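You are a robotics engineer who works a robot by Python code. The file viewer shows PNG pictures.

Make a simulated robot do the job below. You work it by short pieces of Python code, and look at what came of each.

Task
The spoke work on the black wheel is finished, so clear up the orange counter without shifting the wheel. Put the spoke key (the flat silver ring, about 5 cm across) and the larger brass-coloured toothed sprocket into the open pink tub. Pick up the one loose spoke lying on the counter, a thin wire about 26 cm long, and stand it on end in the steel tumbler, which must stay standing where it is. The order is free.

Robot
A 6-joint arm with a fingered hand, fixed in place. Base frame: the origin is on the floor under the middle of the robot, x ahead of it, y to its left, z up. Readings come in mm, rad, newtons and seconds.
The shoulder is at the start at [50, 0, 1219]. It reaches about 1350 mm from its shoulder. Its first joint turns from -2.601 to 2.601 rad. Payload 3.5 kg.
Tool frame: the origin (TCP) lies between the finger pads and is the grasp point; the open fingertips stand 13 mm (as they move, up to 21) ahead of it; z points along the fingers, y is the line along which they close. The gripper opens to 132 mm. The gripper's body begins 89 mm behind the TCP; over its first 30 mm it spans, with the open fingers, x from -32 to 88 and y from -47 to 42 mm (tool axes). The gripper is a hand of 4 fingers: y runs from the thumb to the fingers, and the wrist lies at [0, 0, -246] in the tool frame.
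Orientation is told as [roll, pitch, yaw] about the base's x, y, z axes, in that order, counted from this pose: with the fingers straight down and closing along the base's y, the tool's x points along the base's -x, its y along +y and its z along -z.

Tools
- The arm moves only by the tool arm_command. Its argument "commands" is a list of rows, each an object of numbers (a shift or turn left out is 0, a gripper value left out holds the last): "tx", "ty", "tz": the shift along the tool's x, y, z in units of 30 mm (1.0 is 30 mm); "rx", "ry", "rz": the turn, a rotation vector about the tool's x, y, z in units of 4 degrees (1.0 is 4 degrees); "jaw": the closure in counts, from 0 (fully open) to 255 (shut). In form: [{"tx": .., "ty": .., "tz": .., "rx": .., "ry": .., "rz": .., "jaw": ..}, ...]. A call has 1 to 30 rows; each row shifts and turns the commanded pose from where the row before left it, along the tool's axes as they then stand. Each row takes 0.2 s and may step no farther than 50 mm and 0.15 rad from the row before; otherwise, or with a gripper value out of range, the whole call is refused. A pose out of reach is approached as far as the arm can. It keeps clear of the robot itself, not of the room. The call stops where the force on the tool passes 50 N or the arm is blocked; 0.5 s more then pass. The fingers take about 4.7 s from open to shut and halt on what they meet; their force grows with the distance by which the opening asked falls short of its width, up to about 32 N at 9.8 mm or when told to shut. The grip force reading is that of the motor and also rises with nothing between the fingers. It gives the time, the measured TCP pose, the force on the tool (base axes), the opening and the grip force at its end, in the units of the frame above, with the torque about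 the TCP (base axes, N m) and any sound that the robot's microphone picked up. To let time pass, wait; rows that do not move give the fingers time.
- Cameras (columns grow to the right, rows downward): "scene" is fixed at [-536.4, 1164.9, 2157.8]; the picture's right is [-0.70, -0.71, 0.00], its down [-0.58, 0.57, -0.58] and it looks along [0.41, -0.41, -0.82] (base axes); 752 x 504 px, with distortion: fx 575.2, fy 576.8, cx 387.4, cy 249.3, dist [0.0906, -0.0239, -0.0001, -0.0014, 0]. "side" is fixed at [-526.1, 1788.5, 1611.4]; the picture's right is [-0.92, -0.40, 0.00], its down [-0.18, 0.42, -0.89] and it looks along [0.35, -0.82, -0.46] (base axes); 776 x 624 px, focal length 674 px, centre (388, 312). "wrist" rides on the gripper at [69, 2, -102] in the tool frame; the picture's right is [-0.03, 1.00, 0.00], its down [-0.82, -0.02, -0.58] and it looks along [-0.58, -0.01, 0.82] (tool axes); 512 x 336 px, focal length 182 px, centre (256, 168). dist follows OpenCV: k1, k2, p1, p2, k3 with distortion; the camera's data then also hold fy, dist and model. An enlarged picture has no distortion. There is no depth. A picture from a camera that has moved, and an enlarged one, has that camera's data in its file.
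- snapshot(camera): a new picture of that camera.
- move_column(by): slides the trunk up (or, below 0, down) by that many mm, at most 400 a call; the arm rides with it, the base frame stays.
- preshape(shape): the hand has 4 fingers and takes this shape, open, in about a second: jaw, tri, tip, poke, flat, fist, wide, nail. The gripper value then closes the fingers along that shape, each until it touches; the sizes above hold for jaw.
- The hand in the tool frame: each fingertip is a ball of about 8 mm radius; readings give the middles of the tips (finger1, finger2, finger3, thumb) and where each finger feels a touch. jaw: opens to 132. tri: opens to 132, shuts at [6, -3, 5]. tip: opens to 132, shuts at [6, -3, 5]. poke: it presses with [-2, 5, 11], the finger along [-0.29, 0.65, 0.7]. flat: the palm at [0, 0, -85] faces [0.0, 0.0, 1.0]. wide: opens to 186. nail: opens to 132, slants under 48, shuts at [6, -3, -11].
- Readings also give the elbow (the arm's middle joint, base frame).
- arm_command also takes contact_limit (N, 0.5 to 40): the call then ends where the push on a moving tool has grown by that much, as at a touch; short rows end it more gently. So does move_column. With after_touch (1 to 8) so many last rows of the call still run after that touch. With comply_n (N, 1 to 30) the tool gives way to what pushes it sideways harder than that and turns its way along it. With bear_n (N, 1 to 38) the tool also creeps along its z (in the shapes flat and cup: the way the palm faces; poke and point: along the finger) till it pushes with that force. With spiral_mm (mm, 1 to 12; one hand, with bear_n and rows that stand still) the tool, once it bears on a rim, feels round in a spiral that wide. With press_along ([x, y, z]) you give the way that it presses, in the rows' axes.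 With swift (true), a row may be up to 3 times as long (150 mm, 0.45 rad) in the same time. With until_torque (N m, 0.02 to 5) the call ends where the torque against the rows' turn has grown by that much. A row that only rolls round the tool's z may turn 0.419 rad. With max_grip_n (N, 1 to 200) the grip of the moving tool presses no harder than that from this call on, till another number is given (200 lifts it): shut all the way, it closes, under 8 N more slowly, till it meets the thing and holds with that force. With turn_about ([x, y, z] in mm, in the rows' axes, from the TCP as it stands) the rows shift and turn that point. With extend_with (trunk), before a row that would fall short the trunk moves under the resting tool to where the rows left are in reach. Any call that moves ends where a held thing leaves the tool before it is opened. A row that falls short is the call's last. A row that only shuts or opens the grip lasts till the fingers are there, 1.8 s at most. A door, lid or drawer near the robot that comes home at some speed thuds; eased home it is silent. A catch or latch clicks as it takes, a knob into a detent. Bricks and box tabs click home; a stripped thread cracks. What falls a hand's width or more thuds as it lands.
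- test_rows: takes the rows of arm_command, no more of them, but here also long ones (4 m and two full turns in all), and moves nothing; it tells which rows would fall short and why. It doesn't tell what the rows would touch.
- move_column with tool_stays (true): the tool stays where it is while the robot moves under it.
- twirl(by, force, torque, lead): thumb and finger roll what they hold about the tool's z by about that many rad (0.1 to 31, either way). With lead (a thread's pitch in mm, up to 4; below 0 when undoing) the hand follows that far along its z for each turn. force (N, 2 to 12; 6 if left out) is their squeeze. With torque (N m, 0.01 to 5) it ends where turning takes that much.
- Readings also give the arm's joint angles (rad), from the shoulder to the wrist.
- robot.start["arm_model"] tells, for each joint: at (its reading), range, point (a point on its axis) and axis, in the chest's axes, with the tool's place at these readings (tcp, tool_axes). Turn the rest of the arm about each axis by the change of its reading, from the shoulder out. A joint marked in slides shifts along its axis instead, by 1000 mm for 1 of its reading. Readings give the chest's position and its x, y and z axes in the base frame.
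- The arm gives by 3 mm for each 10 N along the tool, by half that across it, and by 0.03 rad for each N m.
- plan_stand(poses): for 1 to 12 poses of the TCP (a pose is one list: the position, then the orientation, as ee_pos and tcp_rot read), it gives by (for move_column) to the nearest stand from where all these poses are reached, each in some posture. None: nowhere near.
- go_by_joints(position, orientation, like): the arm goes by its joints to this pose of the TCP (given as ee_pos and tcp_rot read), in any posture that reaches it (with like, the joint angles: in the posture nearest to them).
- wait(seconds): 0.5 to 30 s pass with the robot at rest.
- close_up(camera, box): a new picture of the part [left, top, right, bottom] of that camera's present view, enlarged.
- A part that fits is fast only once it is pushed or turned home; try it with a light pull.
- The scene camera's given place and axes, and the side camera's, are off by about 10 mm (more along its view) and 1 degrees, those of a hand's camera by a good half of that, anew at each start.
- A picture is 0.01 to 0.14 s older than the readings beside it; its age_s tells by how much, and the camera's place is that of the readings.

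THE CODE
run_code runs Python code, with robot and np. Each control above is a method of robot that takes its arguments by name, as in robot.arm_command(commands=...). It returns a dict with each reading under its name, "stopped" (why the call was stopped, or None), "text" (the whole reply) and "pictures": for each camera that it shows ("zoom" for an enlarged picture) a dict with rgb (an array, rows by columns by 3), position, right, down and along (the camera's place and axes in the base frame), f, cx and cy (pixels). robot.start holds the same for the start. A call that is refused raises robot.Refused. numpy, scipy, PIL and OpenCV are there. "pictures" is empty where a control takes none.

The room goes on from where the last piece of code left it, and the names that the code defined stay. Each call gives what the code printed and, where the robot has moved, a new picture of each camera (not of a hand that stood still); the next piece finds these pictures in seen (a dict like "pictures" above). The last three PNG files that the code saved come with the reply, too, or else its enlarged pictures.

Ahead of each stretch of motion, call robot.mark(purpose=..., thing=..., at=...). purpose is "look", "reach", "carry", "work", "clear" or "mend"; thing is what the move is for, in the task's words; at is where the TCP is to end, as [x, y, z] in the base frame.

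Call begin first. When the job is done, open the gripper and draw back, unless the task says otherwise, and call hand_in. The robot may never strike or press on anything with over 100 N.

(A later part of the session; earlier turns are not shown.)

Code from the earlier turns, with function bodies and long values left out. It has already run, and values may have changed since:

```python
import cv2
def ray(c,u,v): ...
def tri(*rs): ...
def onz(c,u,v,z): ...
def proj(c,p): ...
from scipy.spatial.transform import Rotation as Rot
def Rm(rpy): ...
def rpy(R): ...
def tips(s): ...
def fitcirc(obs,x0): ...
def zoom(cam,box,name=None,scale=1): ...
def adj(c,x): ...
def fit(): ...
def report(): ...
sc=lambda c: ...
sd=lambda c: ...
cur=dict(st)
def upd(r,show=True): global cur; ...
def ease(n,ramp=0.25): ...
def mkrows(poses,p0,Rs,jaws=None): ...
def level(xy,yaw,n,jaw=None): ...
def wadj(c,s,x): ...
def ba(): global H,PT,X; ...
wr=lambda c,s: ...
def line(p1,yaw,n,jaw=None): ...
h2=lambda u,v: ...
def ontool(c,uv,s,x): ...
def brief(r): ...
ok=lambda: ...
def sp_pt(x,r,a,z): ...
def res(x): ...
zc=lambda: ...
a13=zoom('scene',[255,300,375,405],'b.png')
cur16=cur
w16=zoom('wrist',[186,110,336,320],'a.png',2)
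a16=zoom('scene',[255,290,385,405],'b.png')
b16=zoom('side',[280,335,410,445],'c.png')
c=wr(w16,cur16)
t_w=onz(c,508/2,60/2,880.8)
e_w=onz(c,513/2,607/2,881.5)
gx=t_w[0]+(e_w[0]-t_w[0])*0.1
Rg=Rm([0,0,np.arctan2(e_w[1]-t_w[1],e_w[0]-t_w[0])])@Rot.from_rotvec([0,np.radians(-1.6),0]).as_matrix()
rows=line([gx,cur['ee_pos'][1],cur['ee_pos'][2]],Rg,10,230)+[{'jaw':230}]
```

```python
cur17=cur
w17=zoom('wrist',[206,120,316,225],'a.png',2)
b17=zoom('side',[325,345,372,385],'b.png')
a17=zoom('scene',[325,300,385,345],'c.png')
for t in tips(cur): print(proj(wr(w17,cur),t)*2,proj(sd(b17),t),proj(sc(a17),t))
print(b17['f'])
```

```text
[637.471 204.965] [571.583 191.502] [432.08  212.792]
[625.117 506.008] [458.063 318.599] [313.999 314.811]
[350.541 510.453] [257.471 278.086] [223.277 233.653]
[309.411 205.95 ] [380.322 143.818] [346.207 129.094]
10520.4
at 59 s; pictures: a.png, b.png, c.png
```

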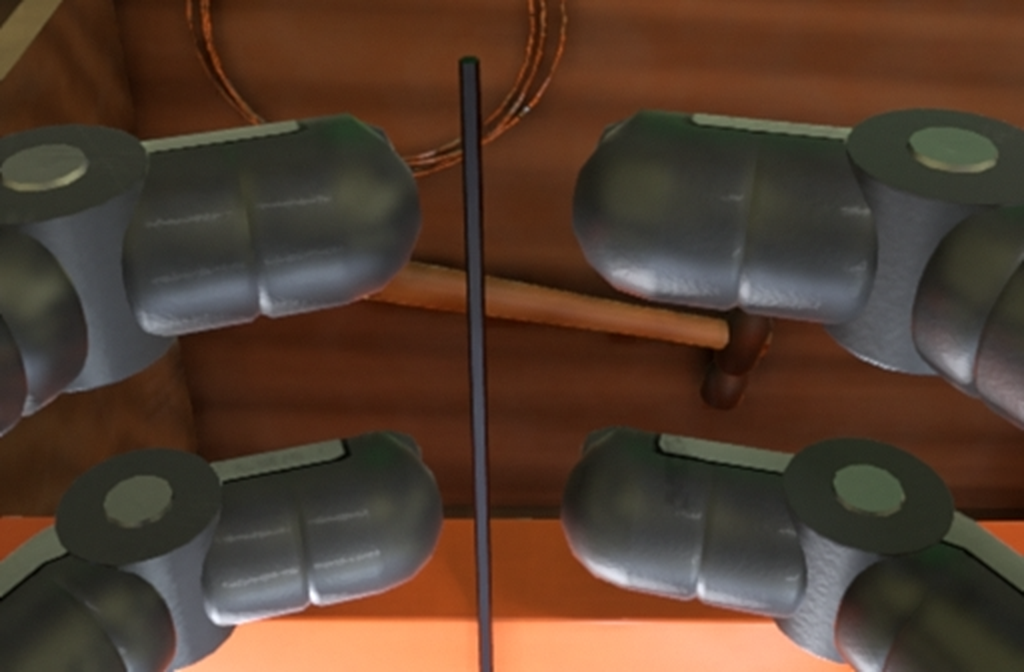

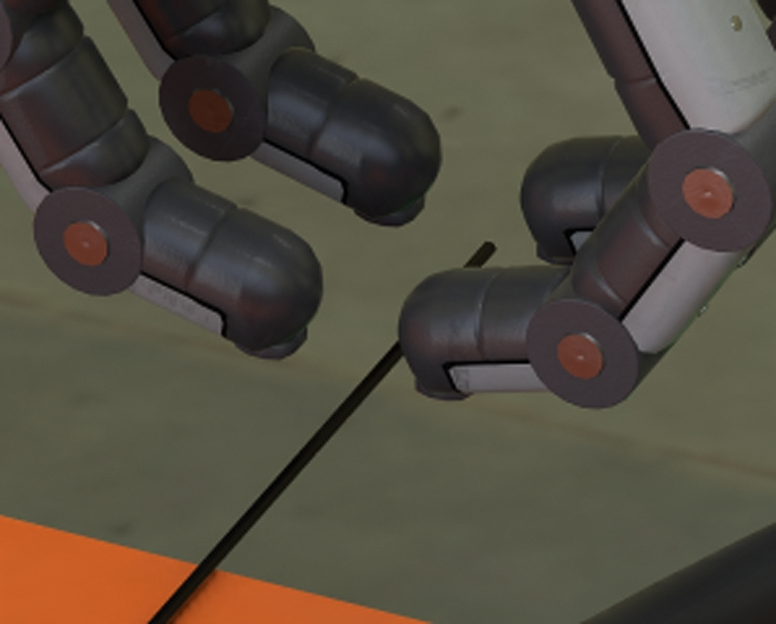

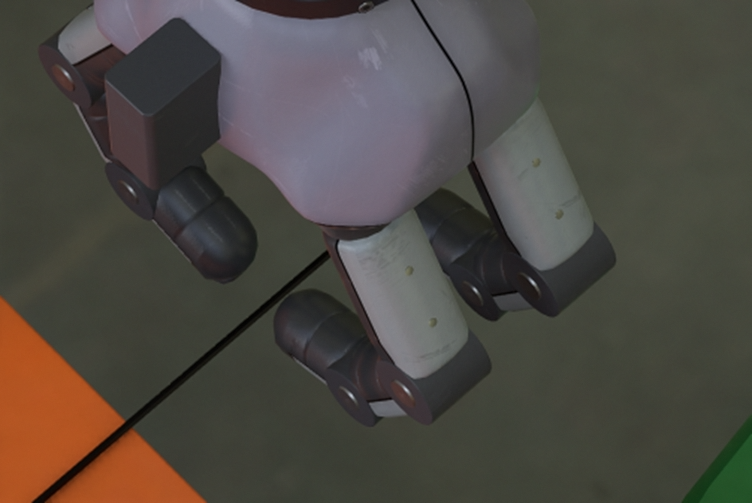

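```python
def rel_wire(s,wc,wballs,wline,bc,bballs,bline):
    T=tips(s);out=[]
    for pair in((1,2),(0,3)):
        m=T[list(pair)].mean(0);N=[];dd=[]
        for c,balls,ln,k in((wr(wc,s),wballs,wline,2),(sd(bc),bballs,bline,1)):
            off=np.mean([np.array(balls[i])/k-proj(c,T[i]) for i in pair],0)
            o,d1=ray(c,*(np.array(ln[0])/k-off));_,d2=ray(c,*(np.array(ln[1])/k-off))
            n=np.cross(d1,d2);n/=np.linalg.norm(n);N.append(n);dd.append(n@o)
        N.append([0,1,0]);dd.append(m[1])
        out.append(np.linalg.solve(N,dd)-m)
    return out
print(rel_wire(cur17,w17,[(666,205),(638,504),(366,508),(329,208)],[(469,60),(486,670)],b17,[(579,198),(459,327),(263,287),(382,153)],[(490,247),(156,622)]))
```

```text
[array([  2.606,   0.   , -16.177]), array([  2.765,   0.   , -16.275])]
at 59 s; pictures: none, as the robot has not moved
```

```python
brief(robot.arm_command(commands=[{'ty':-2.0/30}]))
brief(robot.move_column(by=-10.1));print(cur['chest position'],cur['fingertips'],tips(cur))
cur18=cur
w18=zoom('wrist',[206,120,316,225],'a.png',2)
b18=zoom('side',[325,345,372,385],'b.png')
```

```text
59.4 [4.2, 731.8, 883.9] [-0.003, -0.023, 1.574] F [-0.3, -0.8, -0.2] w 12.6 0.0 None None
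60.1 [2.0, 732.7, 875.4] [-0.003, -0.023, 1.574] F [0.8, 0.1, -0.9] w 12.6 0.0 None None
[-0.2, -0.4, 1120.9] [[17.9, 13.8, -11.3], [-17.9, 14.2, -11.6], [-18.2, -14.5, -11.1], [18.8, -14.6, -11.6]] [[-11.776 714.502 886.244]
 [-12.291 750.284 887.366]
 [ 16.409 750.685 886.959]
 [ 16.626 713.684 886.608]]
at 60 s; pictures: scene, wrist, side, a.png, b.png
```

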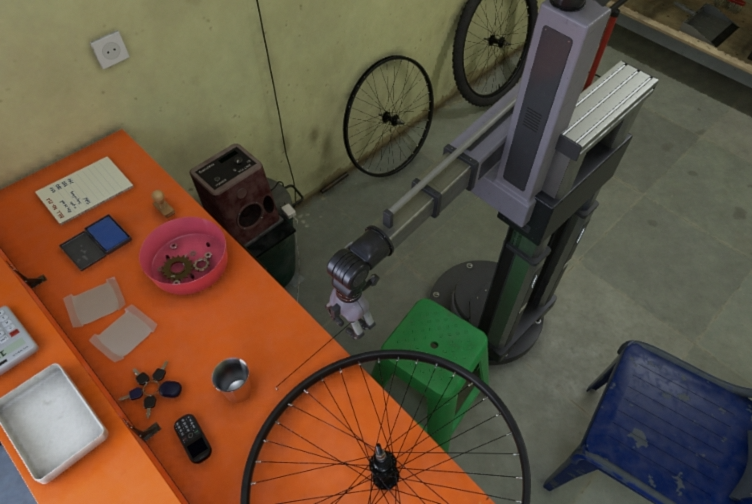

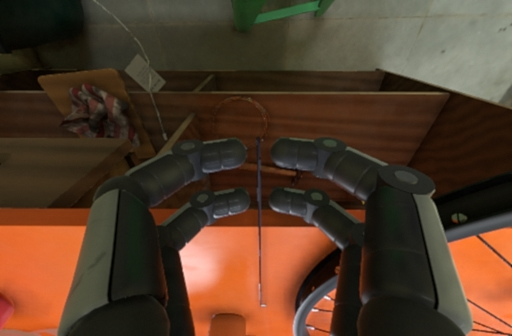

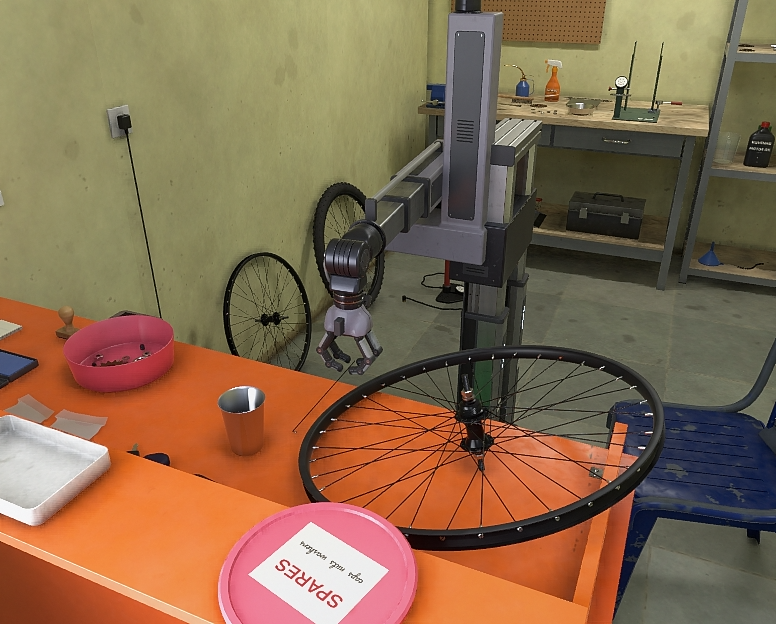

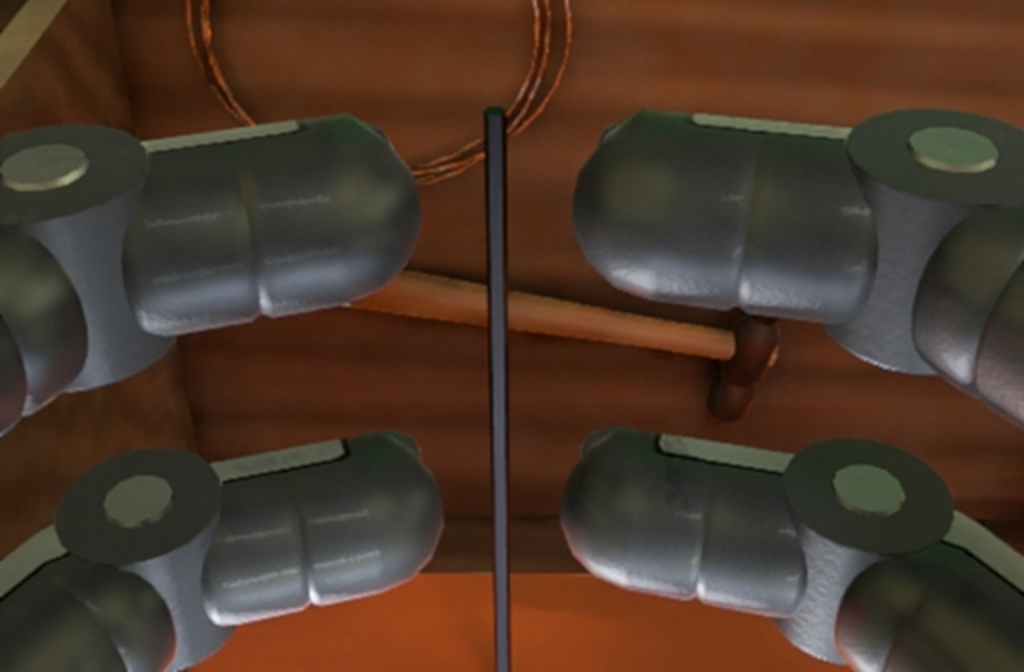

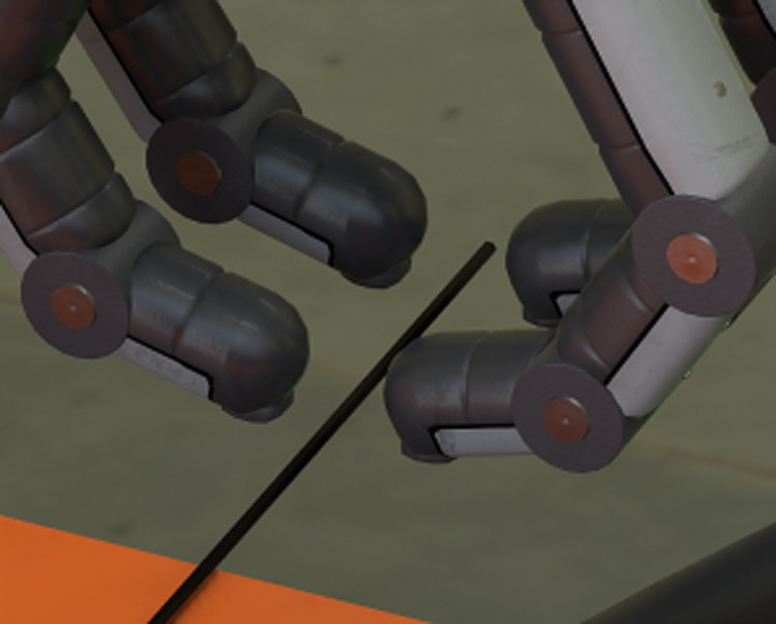

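```python
rw=rel_wire(cur18,w18,[(666,205),(638,504),(366,508),(329,208)],[(494,110),(503,670)],b18,[(565,260),(445,390),(250,351),(368,215)],[(490,247),(156,622)]);print(rw)
assert -6.8<rw[0][2]<-4.8
upd(robot.arm_command(commands=[{'jaw':255}],max_grip_n=5))
cur19=cur
w19=zoom('wrist',[206,110,316,260],'a.png',2)
b19=zoom('side',[325,345,372,385],'b.png')
b19b=zoom('side',[280,335,410,445],'c.png')
```

```text
[array([ 0.131,  0.   , -5.72 ]), array([ 0.241,  0.   , -5.904])]
t: 61.2
ee_pos: [2.1, 732.7, 875.9]
tcp_rot: [-0.003, -0.023, 1.574]
force: [-0.6, 0.2, 0.7]
mean force: [0.07, 0.02, -0.04]
ft_torque: [0.0, 0.01, 0.01]
grip_width: 0.0
gripper_force: 3.5
shape: nail
fingertips: [[18.4, 5.3, -10.2], [-18.2, 5.6, -10.0], [-17.7, -6.0, -10.3], [18.8, -6.7, -11.1]]
touch: [-, [-21.4, 1.5, -3.0], [-15.9, -0.9, -2.9], -]
joint angles: [-1.635, 0.0, 0.11, 0.138, -0.003, -1.548, -1.508]
elbow: [9.6, 627.8, 1119.5]
joints allow a turn about the tool's z of: [4.363, -1.396]
trunk travel left (down, up): [-786.0, 184.0]
chest position: [-0.2, -0.4, 1121.3]
chest axes: [[1.0, 0.0, 0.0], [0.0, 1.0, 0.0], [0.0, 0.0, 1.0]]
at 61 s; pictures: scene, wrist, side, a.png, b.png, c.png
```

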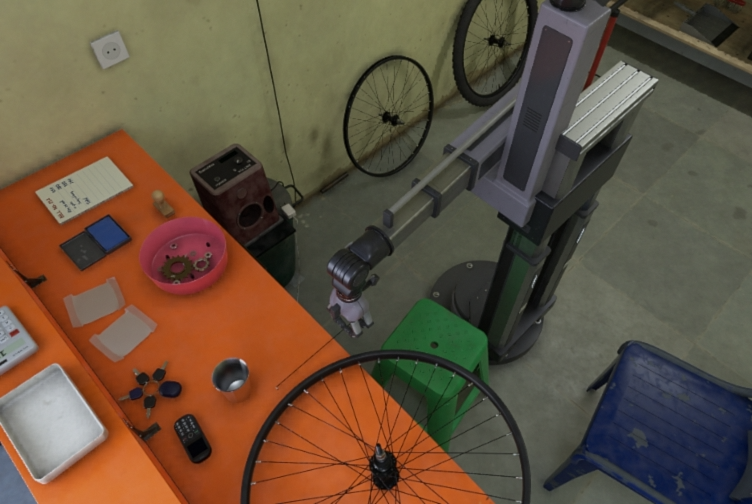

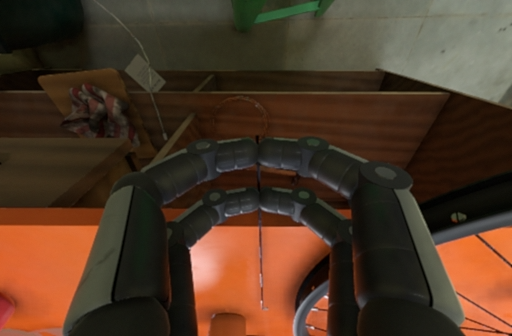

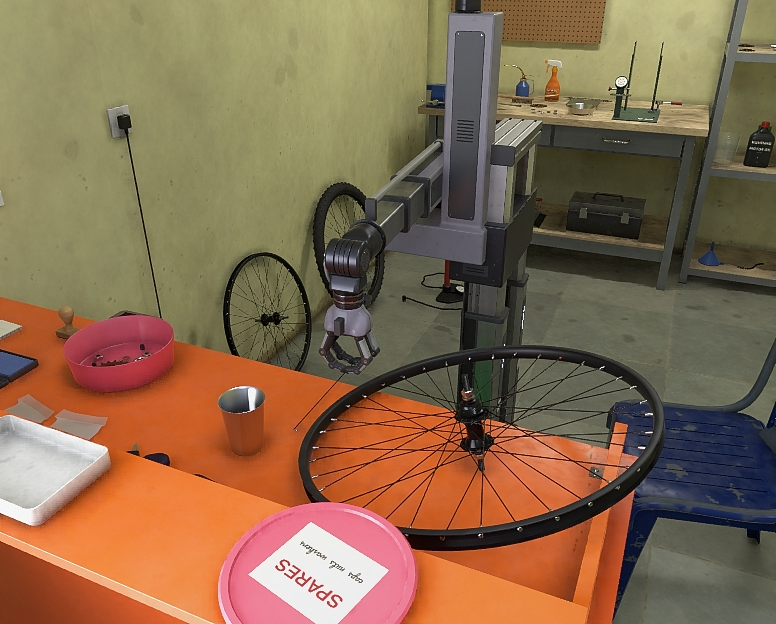

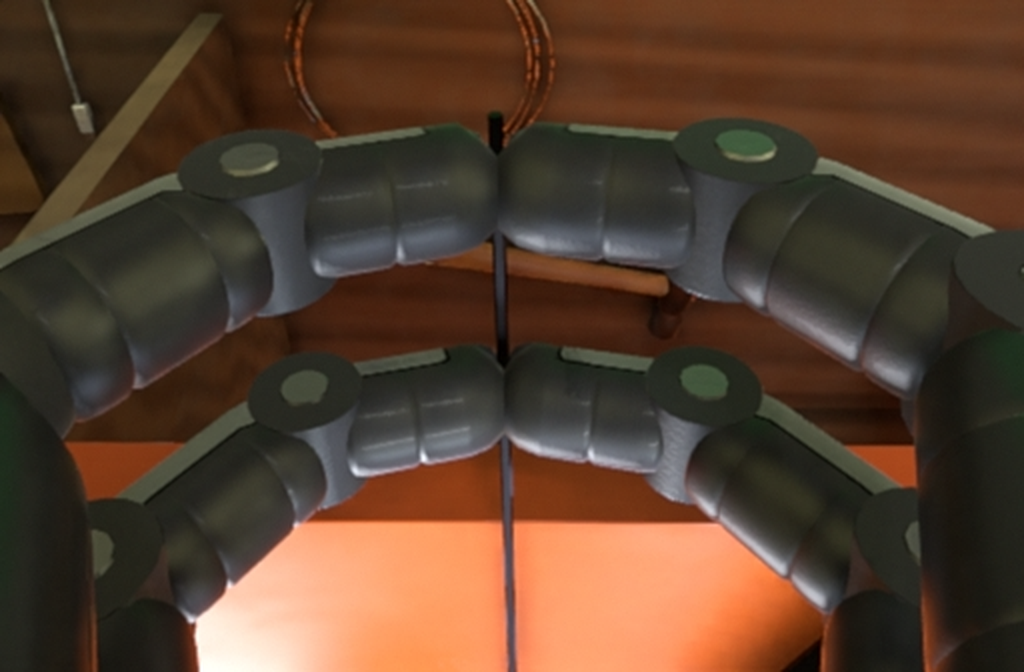

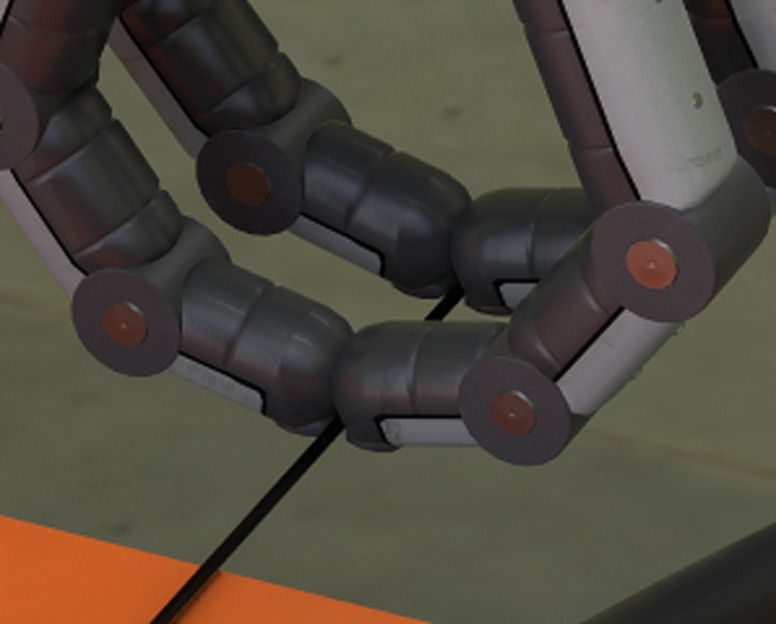

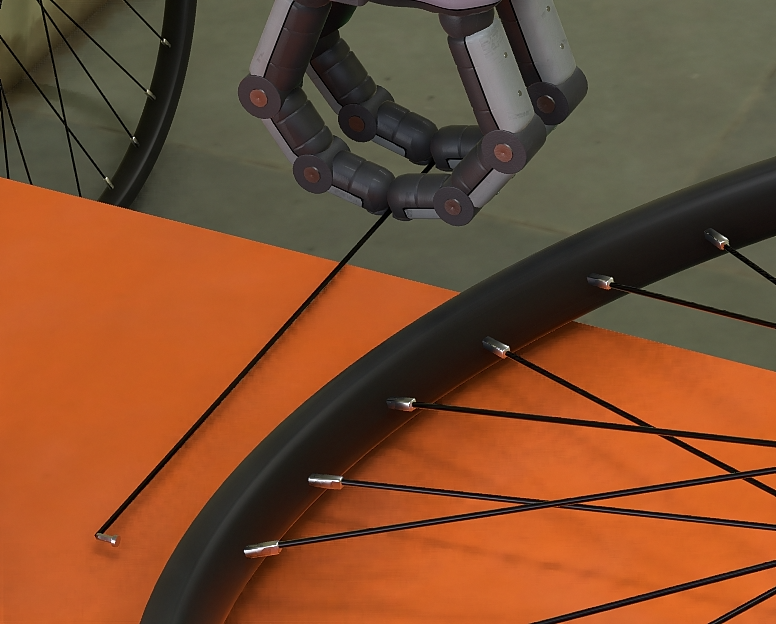

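```python
robot.mark(purpose='carry',thing='loose spoke',at=[50,950,1098])
brief(robot.move_column(by=12));print(cur['fingertips'])
w19=zoom('wrist',[206,110,316,320],'a.png',2)
b19=zoom('side',[325,340,372,380],'b.png')
b19b=zoom('side',[280,335,410,445],'c.png')
```

```text
62.0 [4.3, 731.4, 888.6] [-0.003, -0.023, 1.574] F [0.6, -0.3, -0.3] w 0.0 3.1 [None, [-22.2, 1.5, -2.3], [-15.1, -1.1, -2.9], None] None
[[17.4, 6.1, -10.6], [-18.2, 5.6, -10.0], [-18.2, -6.3, -9.9], [18.8, -6.7, -11.1]]
at 62 s; pictures: scene, wrist, side, a.png, b.png, c.png
```

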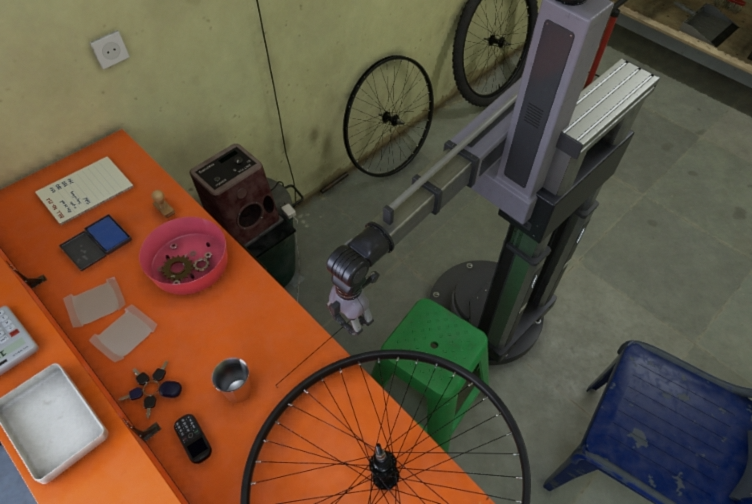

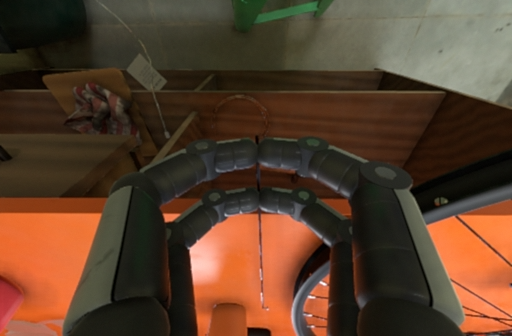

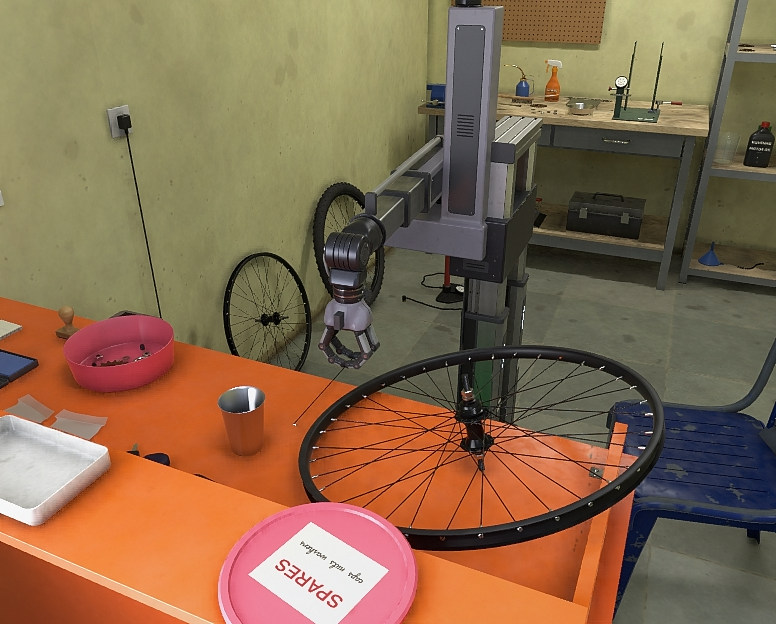

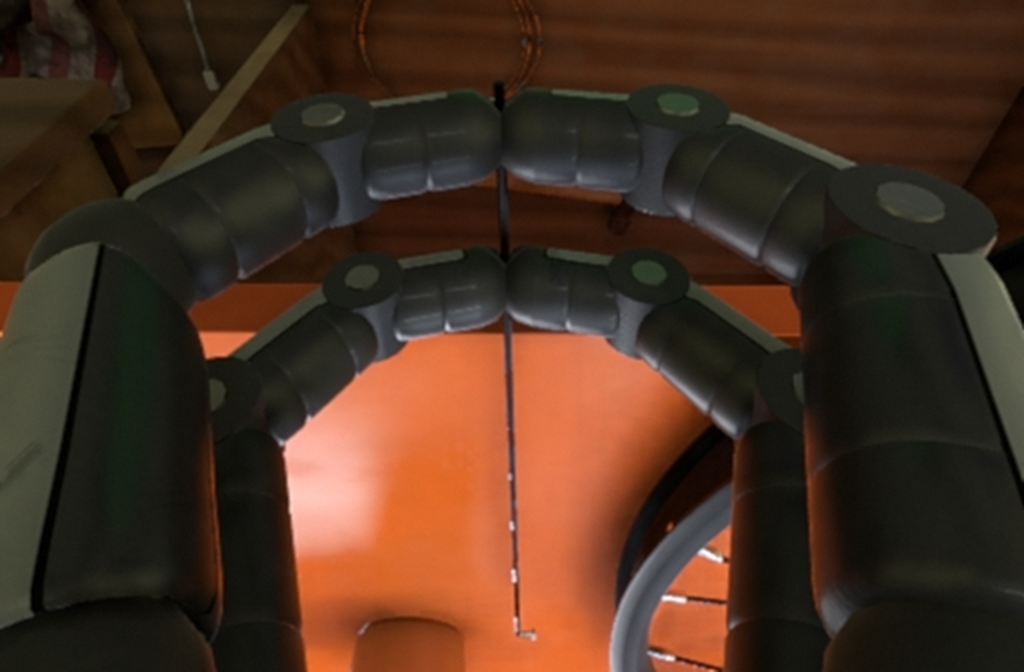

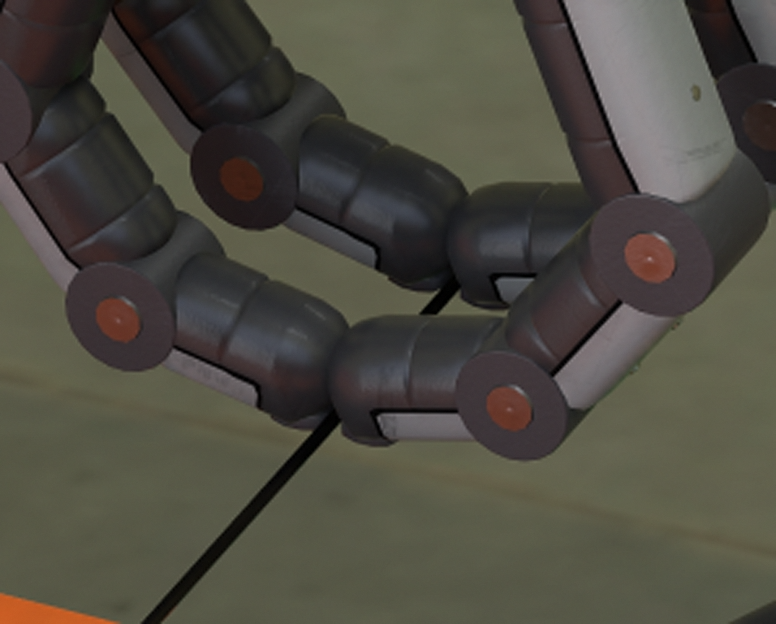

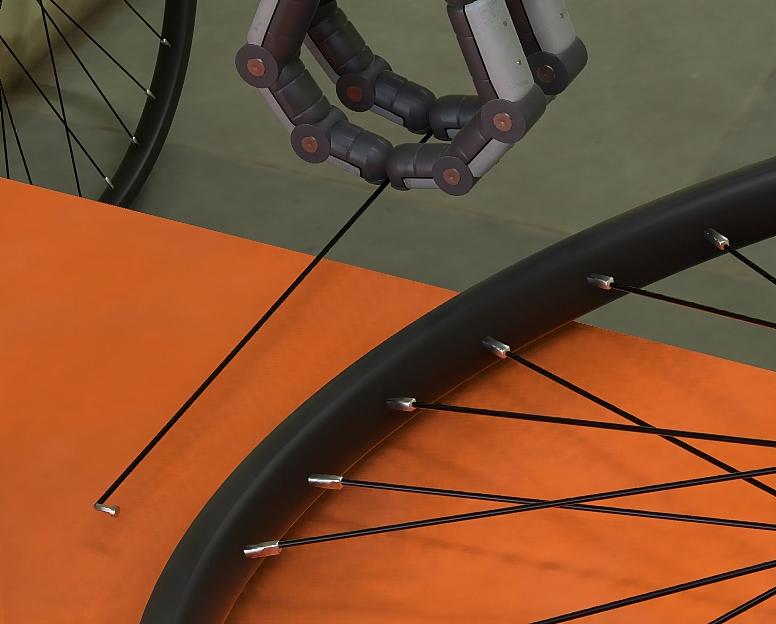

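```python
cur20=cur
wh0=zoom('wrist',[240,290,290,325],'a.png',2)
ah0=zoom('scene',[255,365,305,400],'b.png')
hd=tri(ray(wr(w19,cur),518/2,634/2),ray(sd(b19b),96,507));print(hd)
R=Rm(cur['tcp_rot']);HEAD=R.T@(hd[0]-cur['ee_pos']);print(HEAD)
HEAD=np.array([-233,2.0,-1.0])
CUP=np.array([52.5,1031.0])
def swing(n=24,psi=67,yaw=-10,off=8):
    p0=np.array(cur['ee_pos'],float);Rs=Rm(cur['tcp_rot']);zw=(p0+Rs@[0,0,-246.3])[2]
    Rn=Rm([0,0,np.pi/2]);dl=Rot.from_matrix(Rn.T@Rs).as_rotvec()
    h0=(p0+Rs@HEAD)[:2];h1=CUP+off*np.array([-np.sin(np.radians(yaw)),np.cos(np.radians(yaw))])
    poses=[]
    for s in ease(n):
        Q=Rot.from_euler('z',yaw*s,degrees=True).as_matrix()@Rot.from_euler('y',90*s,degrees=True).as_matrix()@Rn@Rot.from_euler('z',psi*s*s,degrees=True).as_matrix()@Rot.from_rotvec(dl*(1-s)).as_matrix()
        hxy=h0+(h1-h0)*s
        p=np.r_[hxy-(Q@HEAD)[:2],zw+246.3*Q[2,2]]
        poses.append((p,Q))
    return poses,mkrows(poses,p0,Rs)
poses,rows=swing()
for (p,Q),r in list(zip(poses,rows))[1::2]: print(p,p+Q@HEAD,p+Q@[0,0,-246.3],round(4*np.linalg.norm([r['rx'],r['ry'],r['rz']]),1))
print(robot.test_rows(commands=rows)['text'])
```

```text
(array([ -0.22 , 965.451, 896.245]), [0.349159675151634, 0.3491596751516413])
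[-234.178    3.763   -2.272]
[  4.143 733.332 888.775] [  2.917 966.254 895.086] [  13.505  727.771 1134.834] 1.8
[  1.89  738.682 891.357] [  6.649 971.572 897.134] [  38.632  732.949 1134.834] 3.7
[ -5.139 746.455 899.783] [ 11.748 978.837 902.515] [  68.111  739.428 1134.834] 4.8
[-16.163 755.856 914.395] [ 17.072 986.422 909.04 ] [  93.283  746.268 1134.834] 5.1
[-28.801 767.602 934.582] [ 22.396 994.008 914.253] [ 113.986  754.382 1134.834] 5.5
[-40.067 782.9   959.862] [  27.72  1001.593  916.593] [ 132.371  765.195 1134.834] 5.9
[-46.371 803.018 989.643] [  33.044 1009.179  915.582] [ 151.275  780.235 1134.834] 6.3
[ -43.935  829.16  1023.225] [  38.368 1016.764  912.207] [ 173.812  800.993 1134.834] 6.7
[ -29.464  862.339 1059.806] [  43.692 1024.35   909.158] [ 202.718  828.783 1134.834] 7.2
[  -2.546  901.336 1096.807] [  48.791 1031.614  910.564] [ 237.746  862.901 1134.834] 7.1
[  25.147  934.489 1124.597] [  52.523 1036.932  917.112] [ 267.679  892.813 1134.834] 4.9
[  36.776  947.582 1134.834] [  53.889 1038.878  921.138] [ 279.334  904.812 1134.834] 1.1
every row is in reach
fingertips at the last pose, as now bent (base frame): [[47.0, 945.0, 1152.0], [48.0, 959.0, 1119.0], [46.0, 947.0, 1114.0], [45.0, 933.0, 1148.0]]
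at 62 s; pictures: scene, wrist, side, a.png, b.png
```

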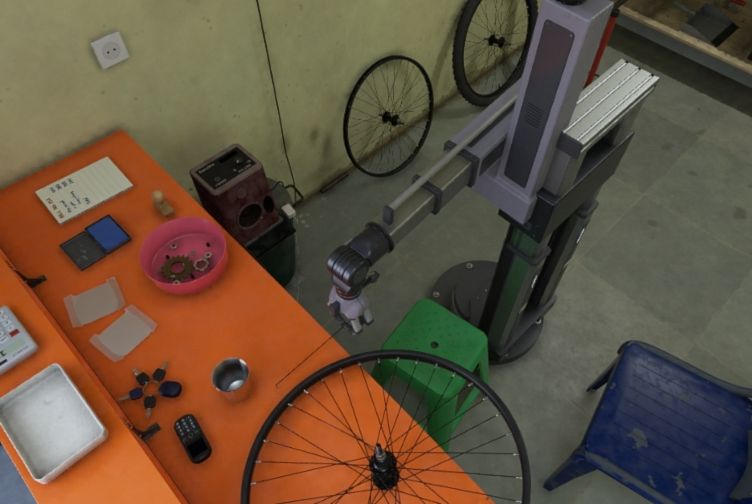

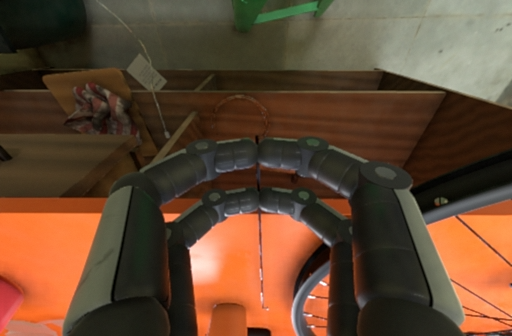

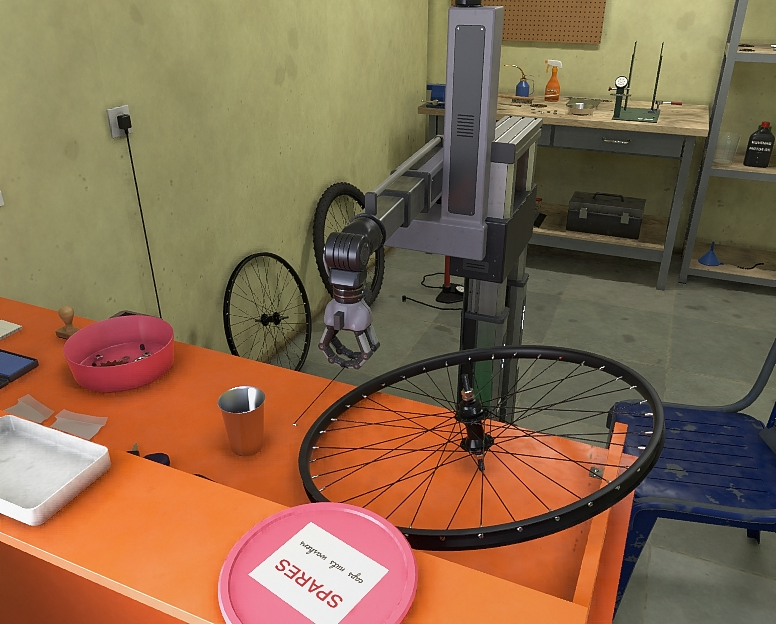

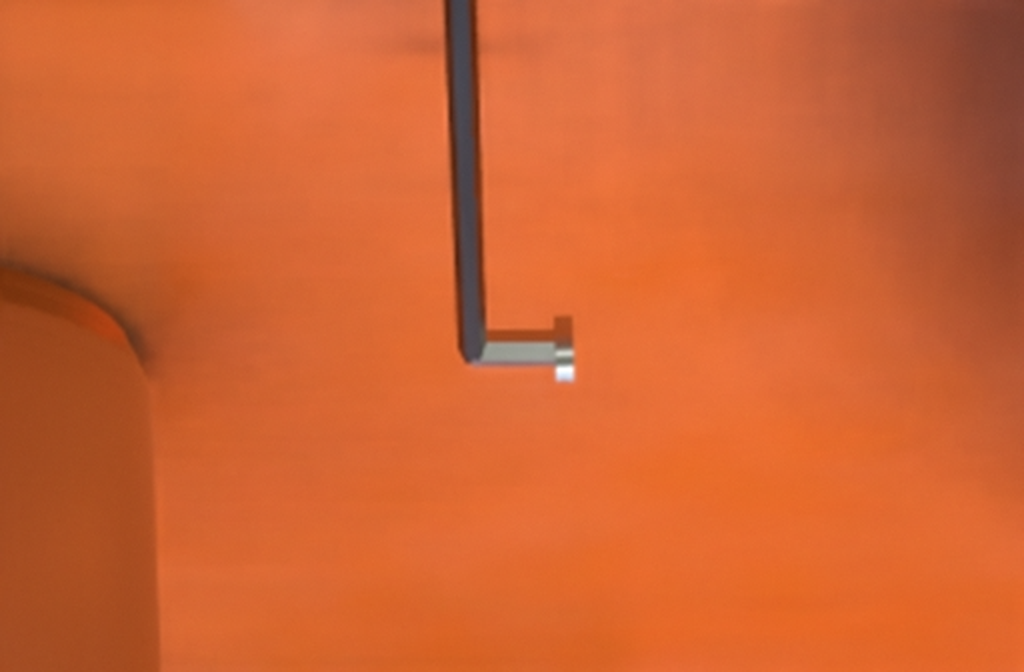

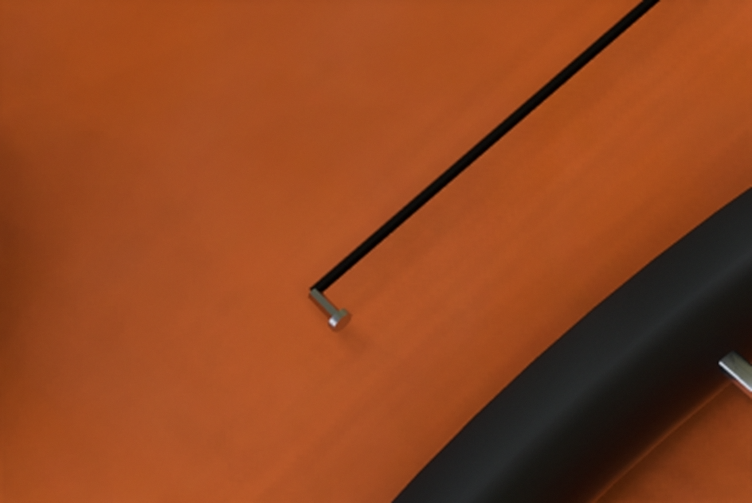

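```python
def headpx():
    z=robot.close_up(camera='wrist',box=[240,290,290,325])['pictures']['zoom']['rgb']
    f=lambda a:(a[...,2].astype(np.float32)+1)/(a[...,0].astype(np.float32)+1)
    m=cv2.matchTemplate(f(z),f(wh0['rgb'])[140:200,215:295],cv2.TM_CCOEFF_NORMED)
    _,v,_,l=cv2.minMaxLoc(m);return np.array(l)-[215,140],v
brief(robot.wait(seconds=1.0));d,v=headpx();print(d,v)
if np.abs(d).max()<=2 and v>0.6:
    brief(robot.move_column(by=1228-cur['chest position'][2]));print(headpx())
w21=zoom('wrist',[206,110,316,320],'a.png',2)
```

```text
63.0 [3.0, 732.8, 887.6] [-0.003, -0.023, 1.574] F [0.1, -1.2, -0.3] w 0.0 3.0 [None, [-22.7, 1.2, -2.5], [-15.4, -0.5, -2.9], None] None
[0 0] 0.9994245171546936
64.6 [3.6, 734.4, 981.9] [-0.003, -0.023, 1.574] F [-1.2, 0.5, -0.7] w 0.0 3.1 [None, [-21.2, 0.9, -3.4], [-15.7, -1.3, -3.6], None] None
(array([0, 0]), 0.9556487798690796)
at 65 s; pictures: scene, wrist, side, a.png
```

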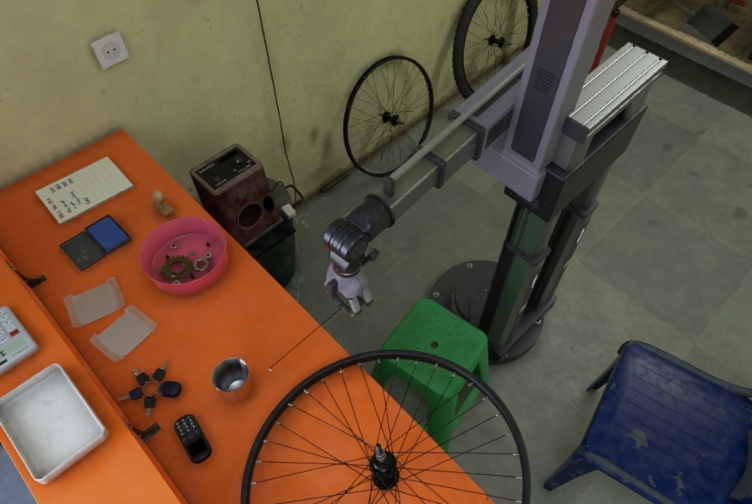

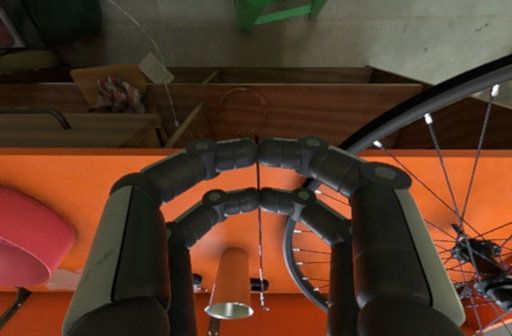

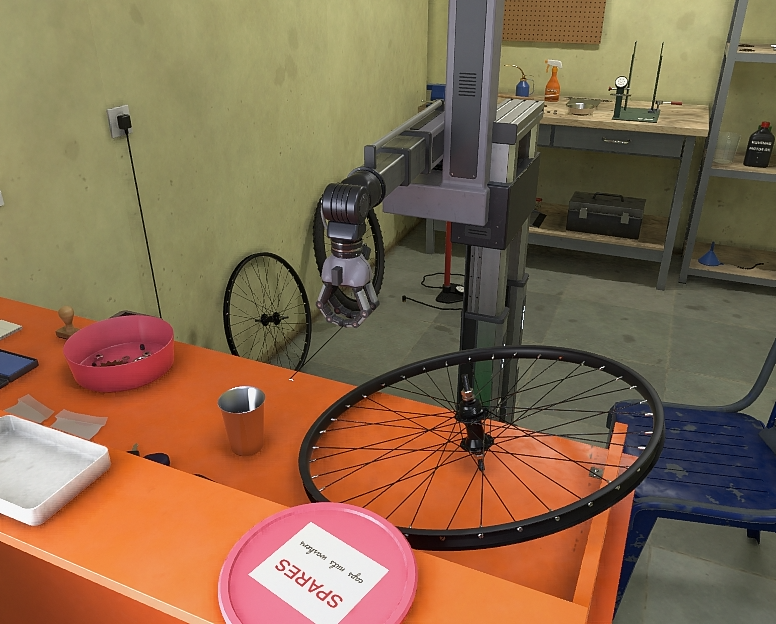

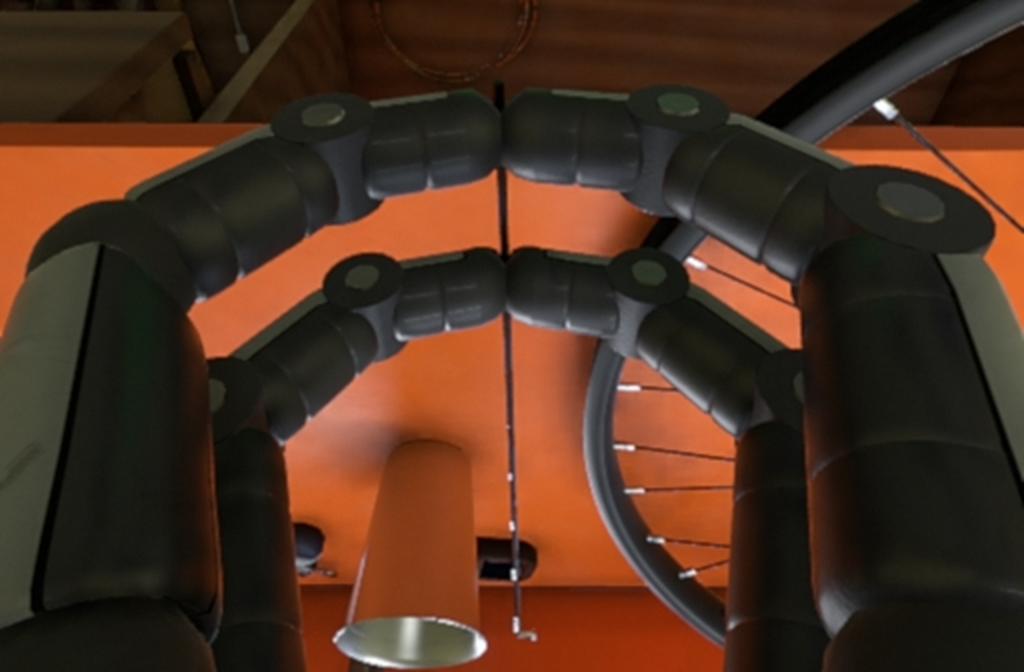

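```python
HEAD=np.array([-233.5,3.0,-2.0])
poses,rows=swing(24,67,-10,10.5)
t=robot.test_rows(commands=rows)['text'];print(t)
assert t.startswith('every')
upd(robot.arm_command(commands=rows));print(headpx())
cur22=cur
print(np.array(cur['ee_pos'])+Rm(cur['tcp_rot'])@HEAD)
w22=zoom('wrist',[215,270,315,336],'a.png',2)
a22=zoom('scene',[190,330,290,405],'b.png')
b22=zoom('side',[195,345,305,460],'c.png')
```

```text
every row is in reach
fingertips at the last pose, as now bent (base frame): [[47.0, 943.0, 1247.0], [48.0, 957.0, 1214.0], [46.0, 945.0, 1209.0], [45.0, 931.0, 1243.0]]
t: 69.7
ee_pos: [36.8, 946.3, 1227.0]
tcp_rot: [1.574, 1.17, 1.391]
force: [0.1, 0.4, -0.9]
ft_torque: [-0.01, -0.03, 0.01]
grip_width: 0.0
gripper_force: 2.8
shape: nail
fingertips: [[17.4, 6.1, -10.6], [-18.2, 5.6, -10.0], [-18.2, -6.3, -9.9], [18.8, -6.7, -11.1]]
touch: [-, [-21.5, 0.5, -2.7], [-15.1, -1.4, -3.0], -]
joint angles: [-1.323, 0.0, 0.213, 0.239, 1.571, -1.639, -0.401]
elbow: [255.3, 805.6, 1226.0]
joints allow a turn about the tool's z of: [3.316, -2.618]
trunk travel left (down, up): [-893.0, 77.0]
chest position: [-0.4, -0.7, 1227.0]
chest axes: [[1.0, 0.0, 0.0], [0.0, 1.0, 0.0], [0.0, 0.0, 1.0]]
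(array([ -8, 111]), 0.42724475264549255)
[  55.562 1038.284 1013.173]
at 70 s; pictures: scene, wrist, side, a.png, b.png, c.png
```

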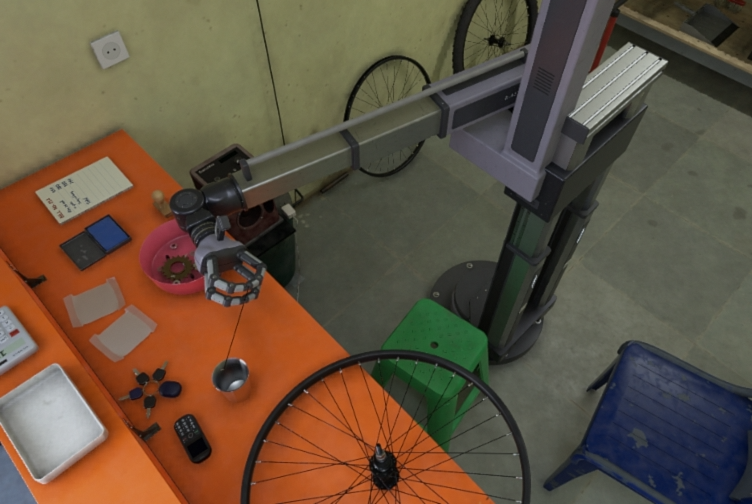

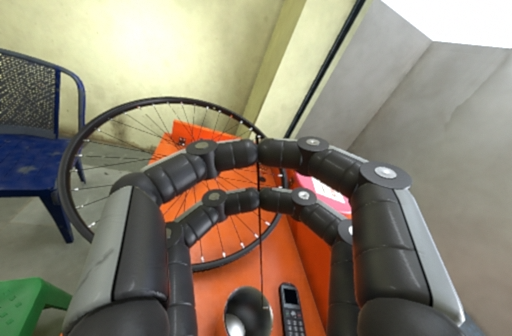

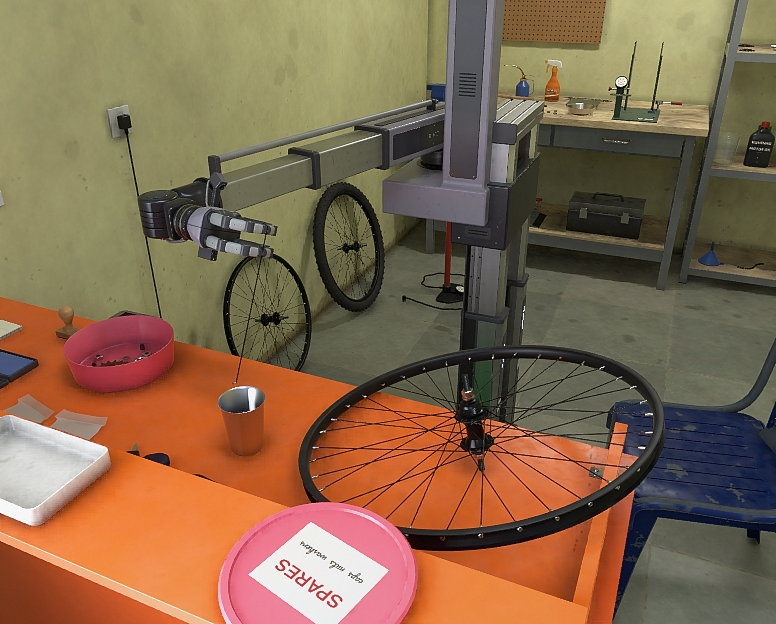

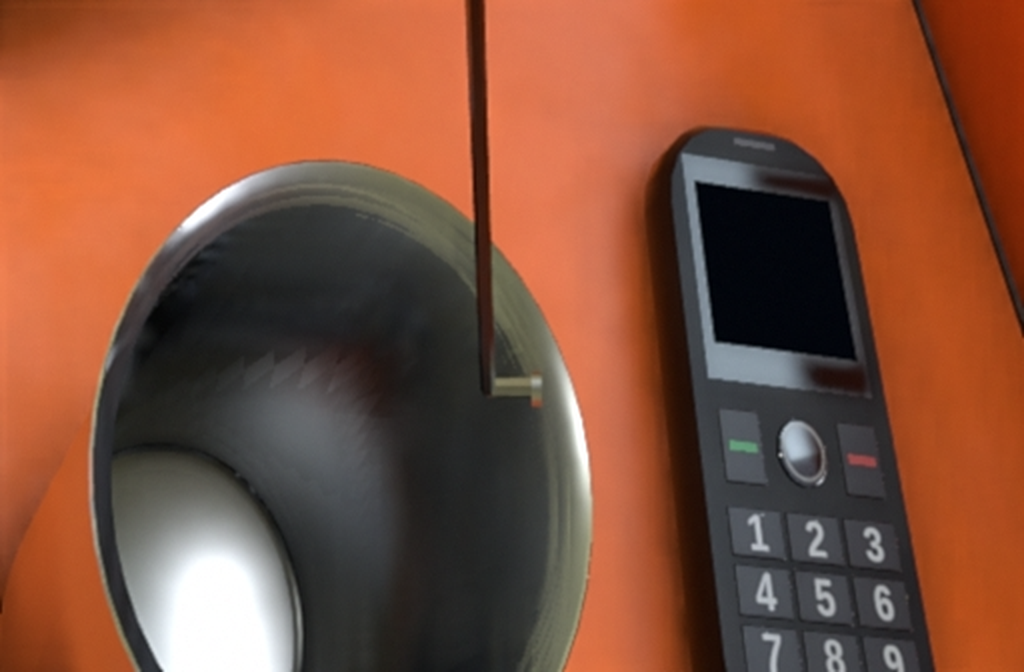

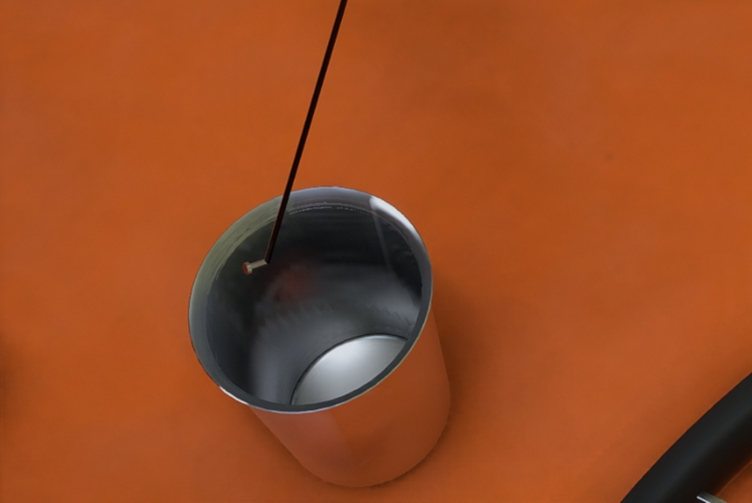

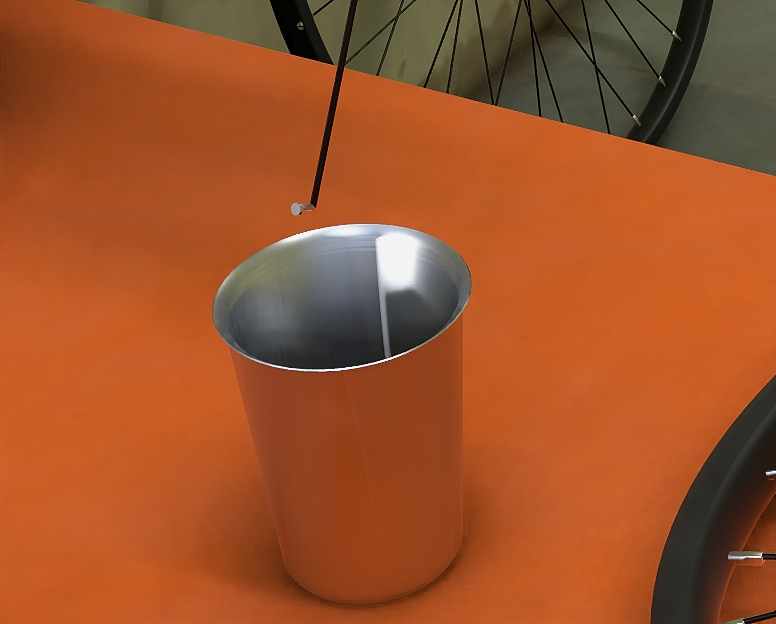

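```python
hd,e=tri(ray(sc(a22),268,262),ray(sd(b22),314,207));print(hd,e,proj(wr(w22,cur),hd)*2)
ns=[]
for c,p,q in((sc(a22),(268,262),(344,0)),(sd(b22),(314,207),(354,0))):
    ns.append(np.cross(ray(c,*p)[1],ray(c,*q)[1]))
u=np.cross(*ns);u/=np.linalg.norm(u)*np.sign(u[2]);print(u,np.degrees(np.arccos(u[2])))
cupfit=fitcirc([(sc(a22),[(189,318),(230,225),(333,187),(400,211),(433,280),(390,373),(297,413),(221,388)]),(sd(b22),[(212,313),(260,252),(368,223),(440,239),(471,280),(420,345),(320,371),(240,353)])],[52,1031,978,38]);print(cupfit)
for z in(881,884,887,890):
    print(z,[round(float(np.linalg.norm(onz(sc(a22),a,b,z)[:2]-cupfit[0][:2])),1) for a,b in[(291,400),(325,354),(385,335)]],[round(float(np.linalg.norm(onz(wr(w22,cur),a/2,b/2,z)[:2]-cupfit[0][:2])),1) for a,b in[(150,446),(250,485),(301,630)]])
foot=np.r_[hd[:2],883.5]
for z in(970,977): print(z,(foot+u*(z-883.5)/u[2])[:2]-cupfit[0][:2])
```

```text
[  54.403 1037.411 1012.845] [0.3787997656294829, 0.3787997656292482] [467.75  363.217]
[-0.052 -0.423  0.905] 25.193283506964562
(array([  52.814, 1031.257,  977.661,   38.666]), np.float64(0.5827988750757882))
881 [27.7, 27.6, 27.5] [25.9, 27.9, 28.4]
884 [26.8, 26.1, 26.3] [25.1, 26.7, 27.4]
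887 [25.8, 24.6, 25.1] [24.3, 25.4, 26.3]
890 [25.0, 23.2, 24.0] [23.5, 24.1, 25.3]
970 [ -3.369 -34.235]
977 [ -3.77  -37.503]
at 70 s; pictures: none, as the robot has not moved
```

```python
R=Rm(cur['tcp_rot']);d=R.T@np.array([0.7,5.0,0])/30
robot.mark(purpose='carry',thing='loose spoke',at=[37.5,951,1098.5])
brief(robot.arm_command(commands=[dict(tx=float(d[0]),ty=float(d[1]),tz=float(d[2]))]))
brief(robot.move_column(by=-128.5));print(cur['chest position'])
cur23=cur
w23=zoom('wrist',[205,250,325,336],'a.png',2)
a23=zoom('scene',[180,290,300,410],'b.png')
b23=zoom('side',[180,275,330,465],'c.png')
```

```text
70.3 [37.7, 952.5, 1228.4] [1.575, 1.169, 1.395] F [0.3, 0.5, 0.0] w 0.0 3.3 [None, [-21.8, 1.4, -3.3], [-15.4, -0.8, -3.2], None] None
72.3 [37.9, 951.5, 1099.9] [1.574, 1.168, 1.392] F [0.2, -0.4, -0.1] w 0.0 3.6 [None, [-21.8, 1.1, -3.5], [-15.1, -0.3, -2.8], None] None
[0.4, -0.0, 1100.3]
at 72 s; pictures: scene, wrist, side, a.png, b.png, c.png
```

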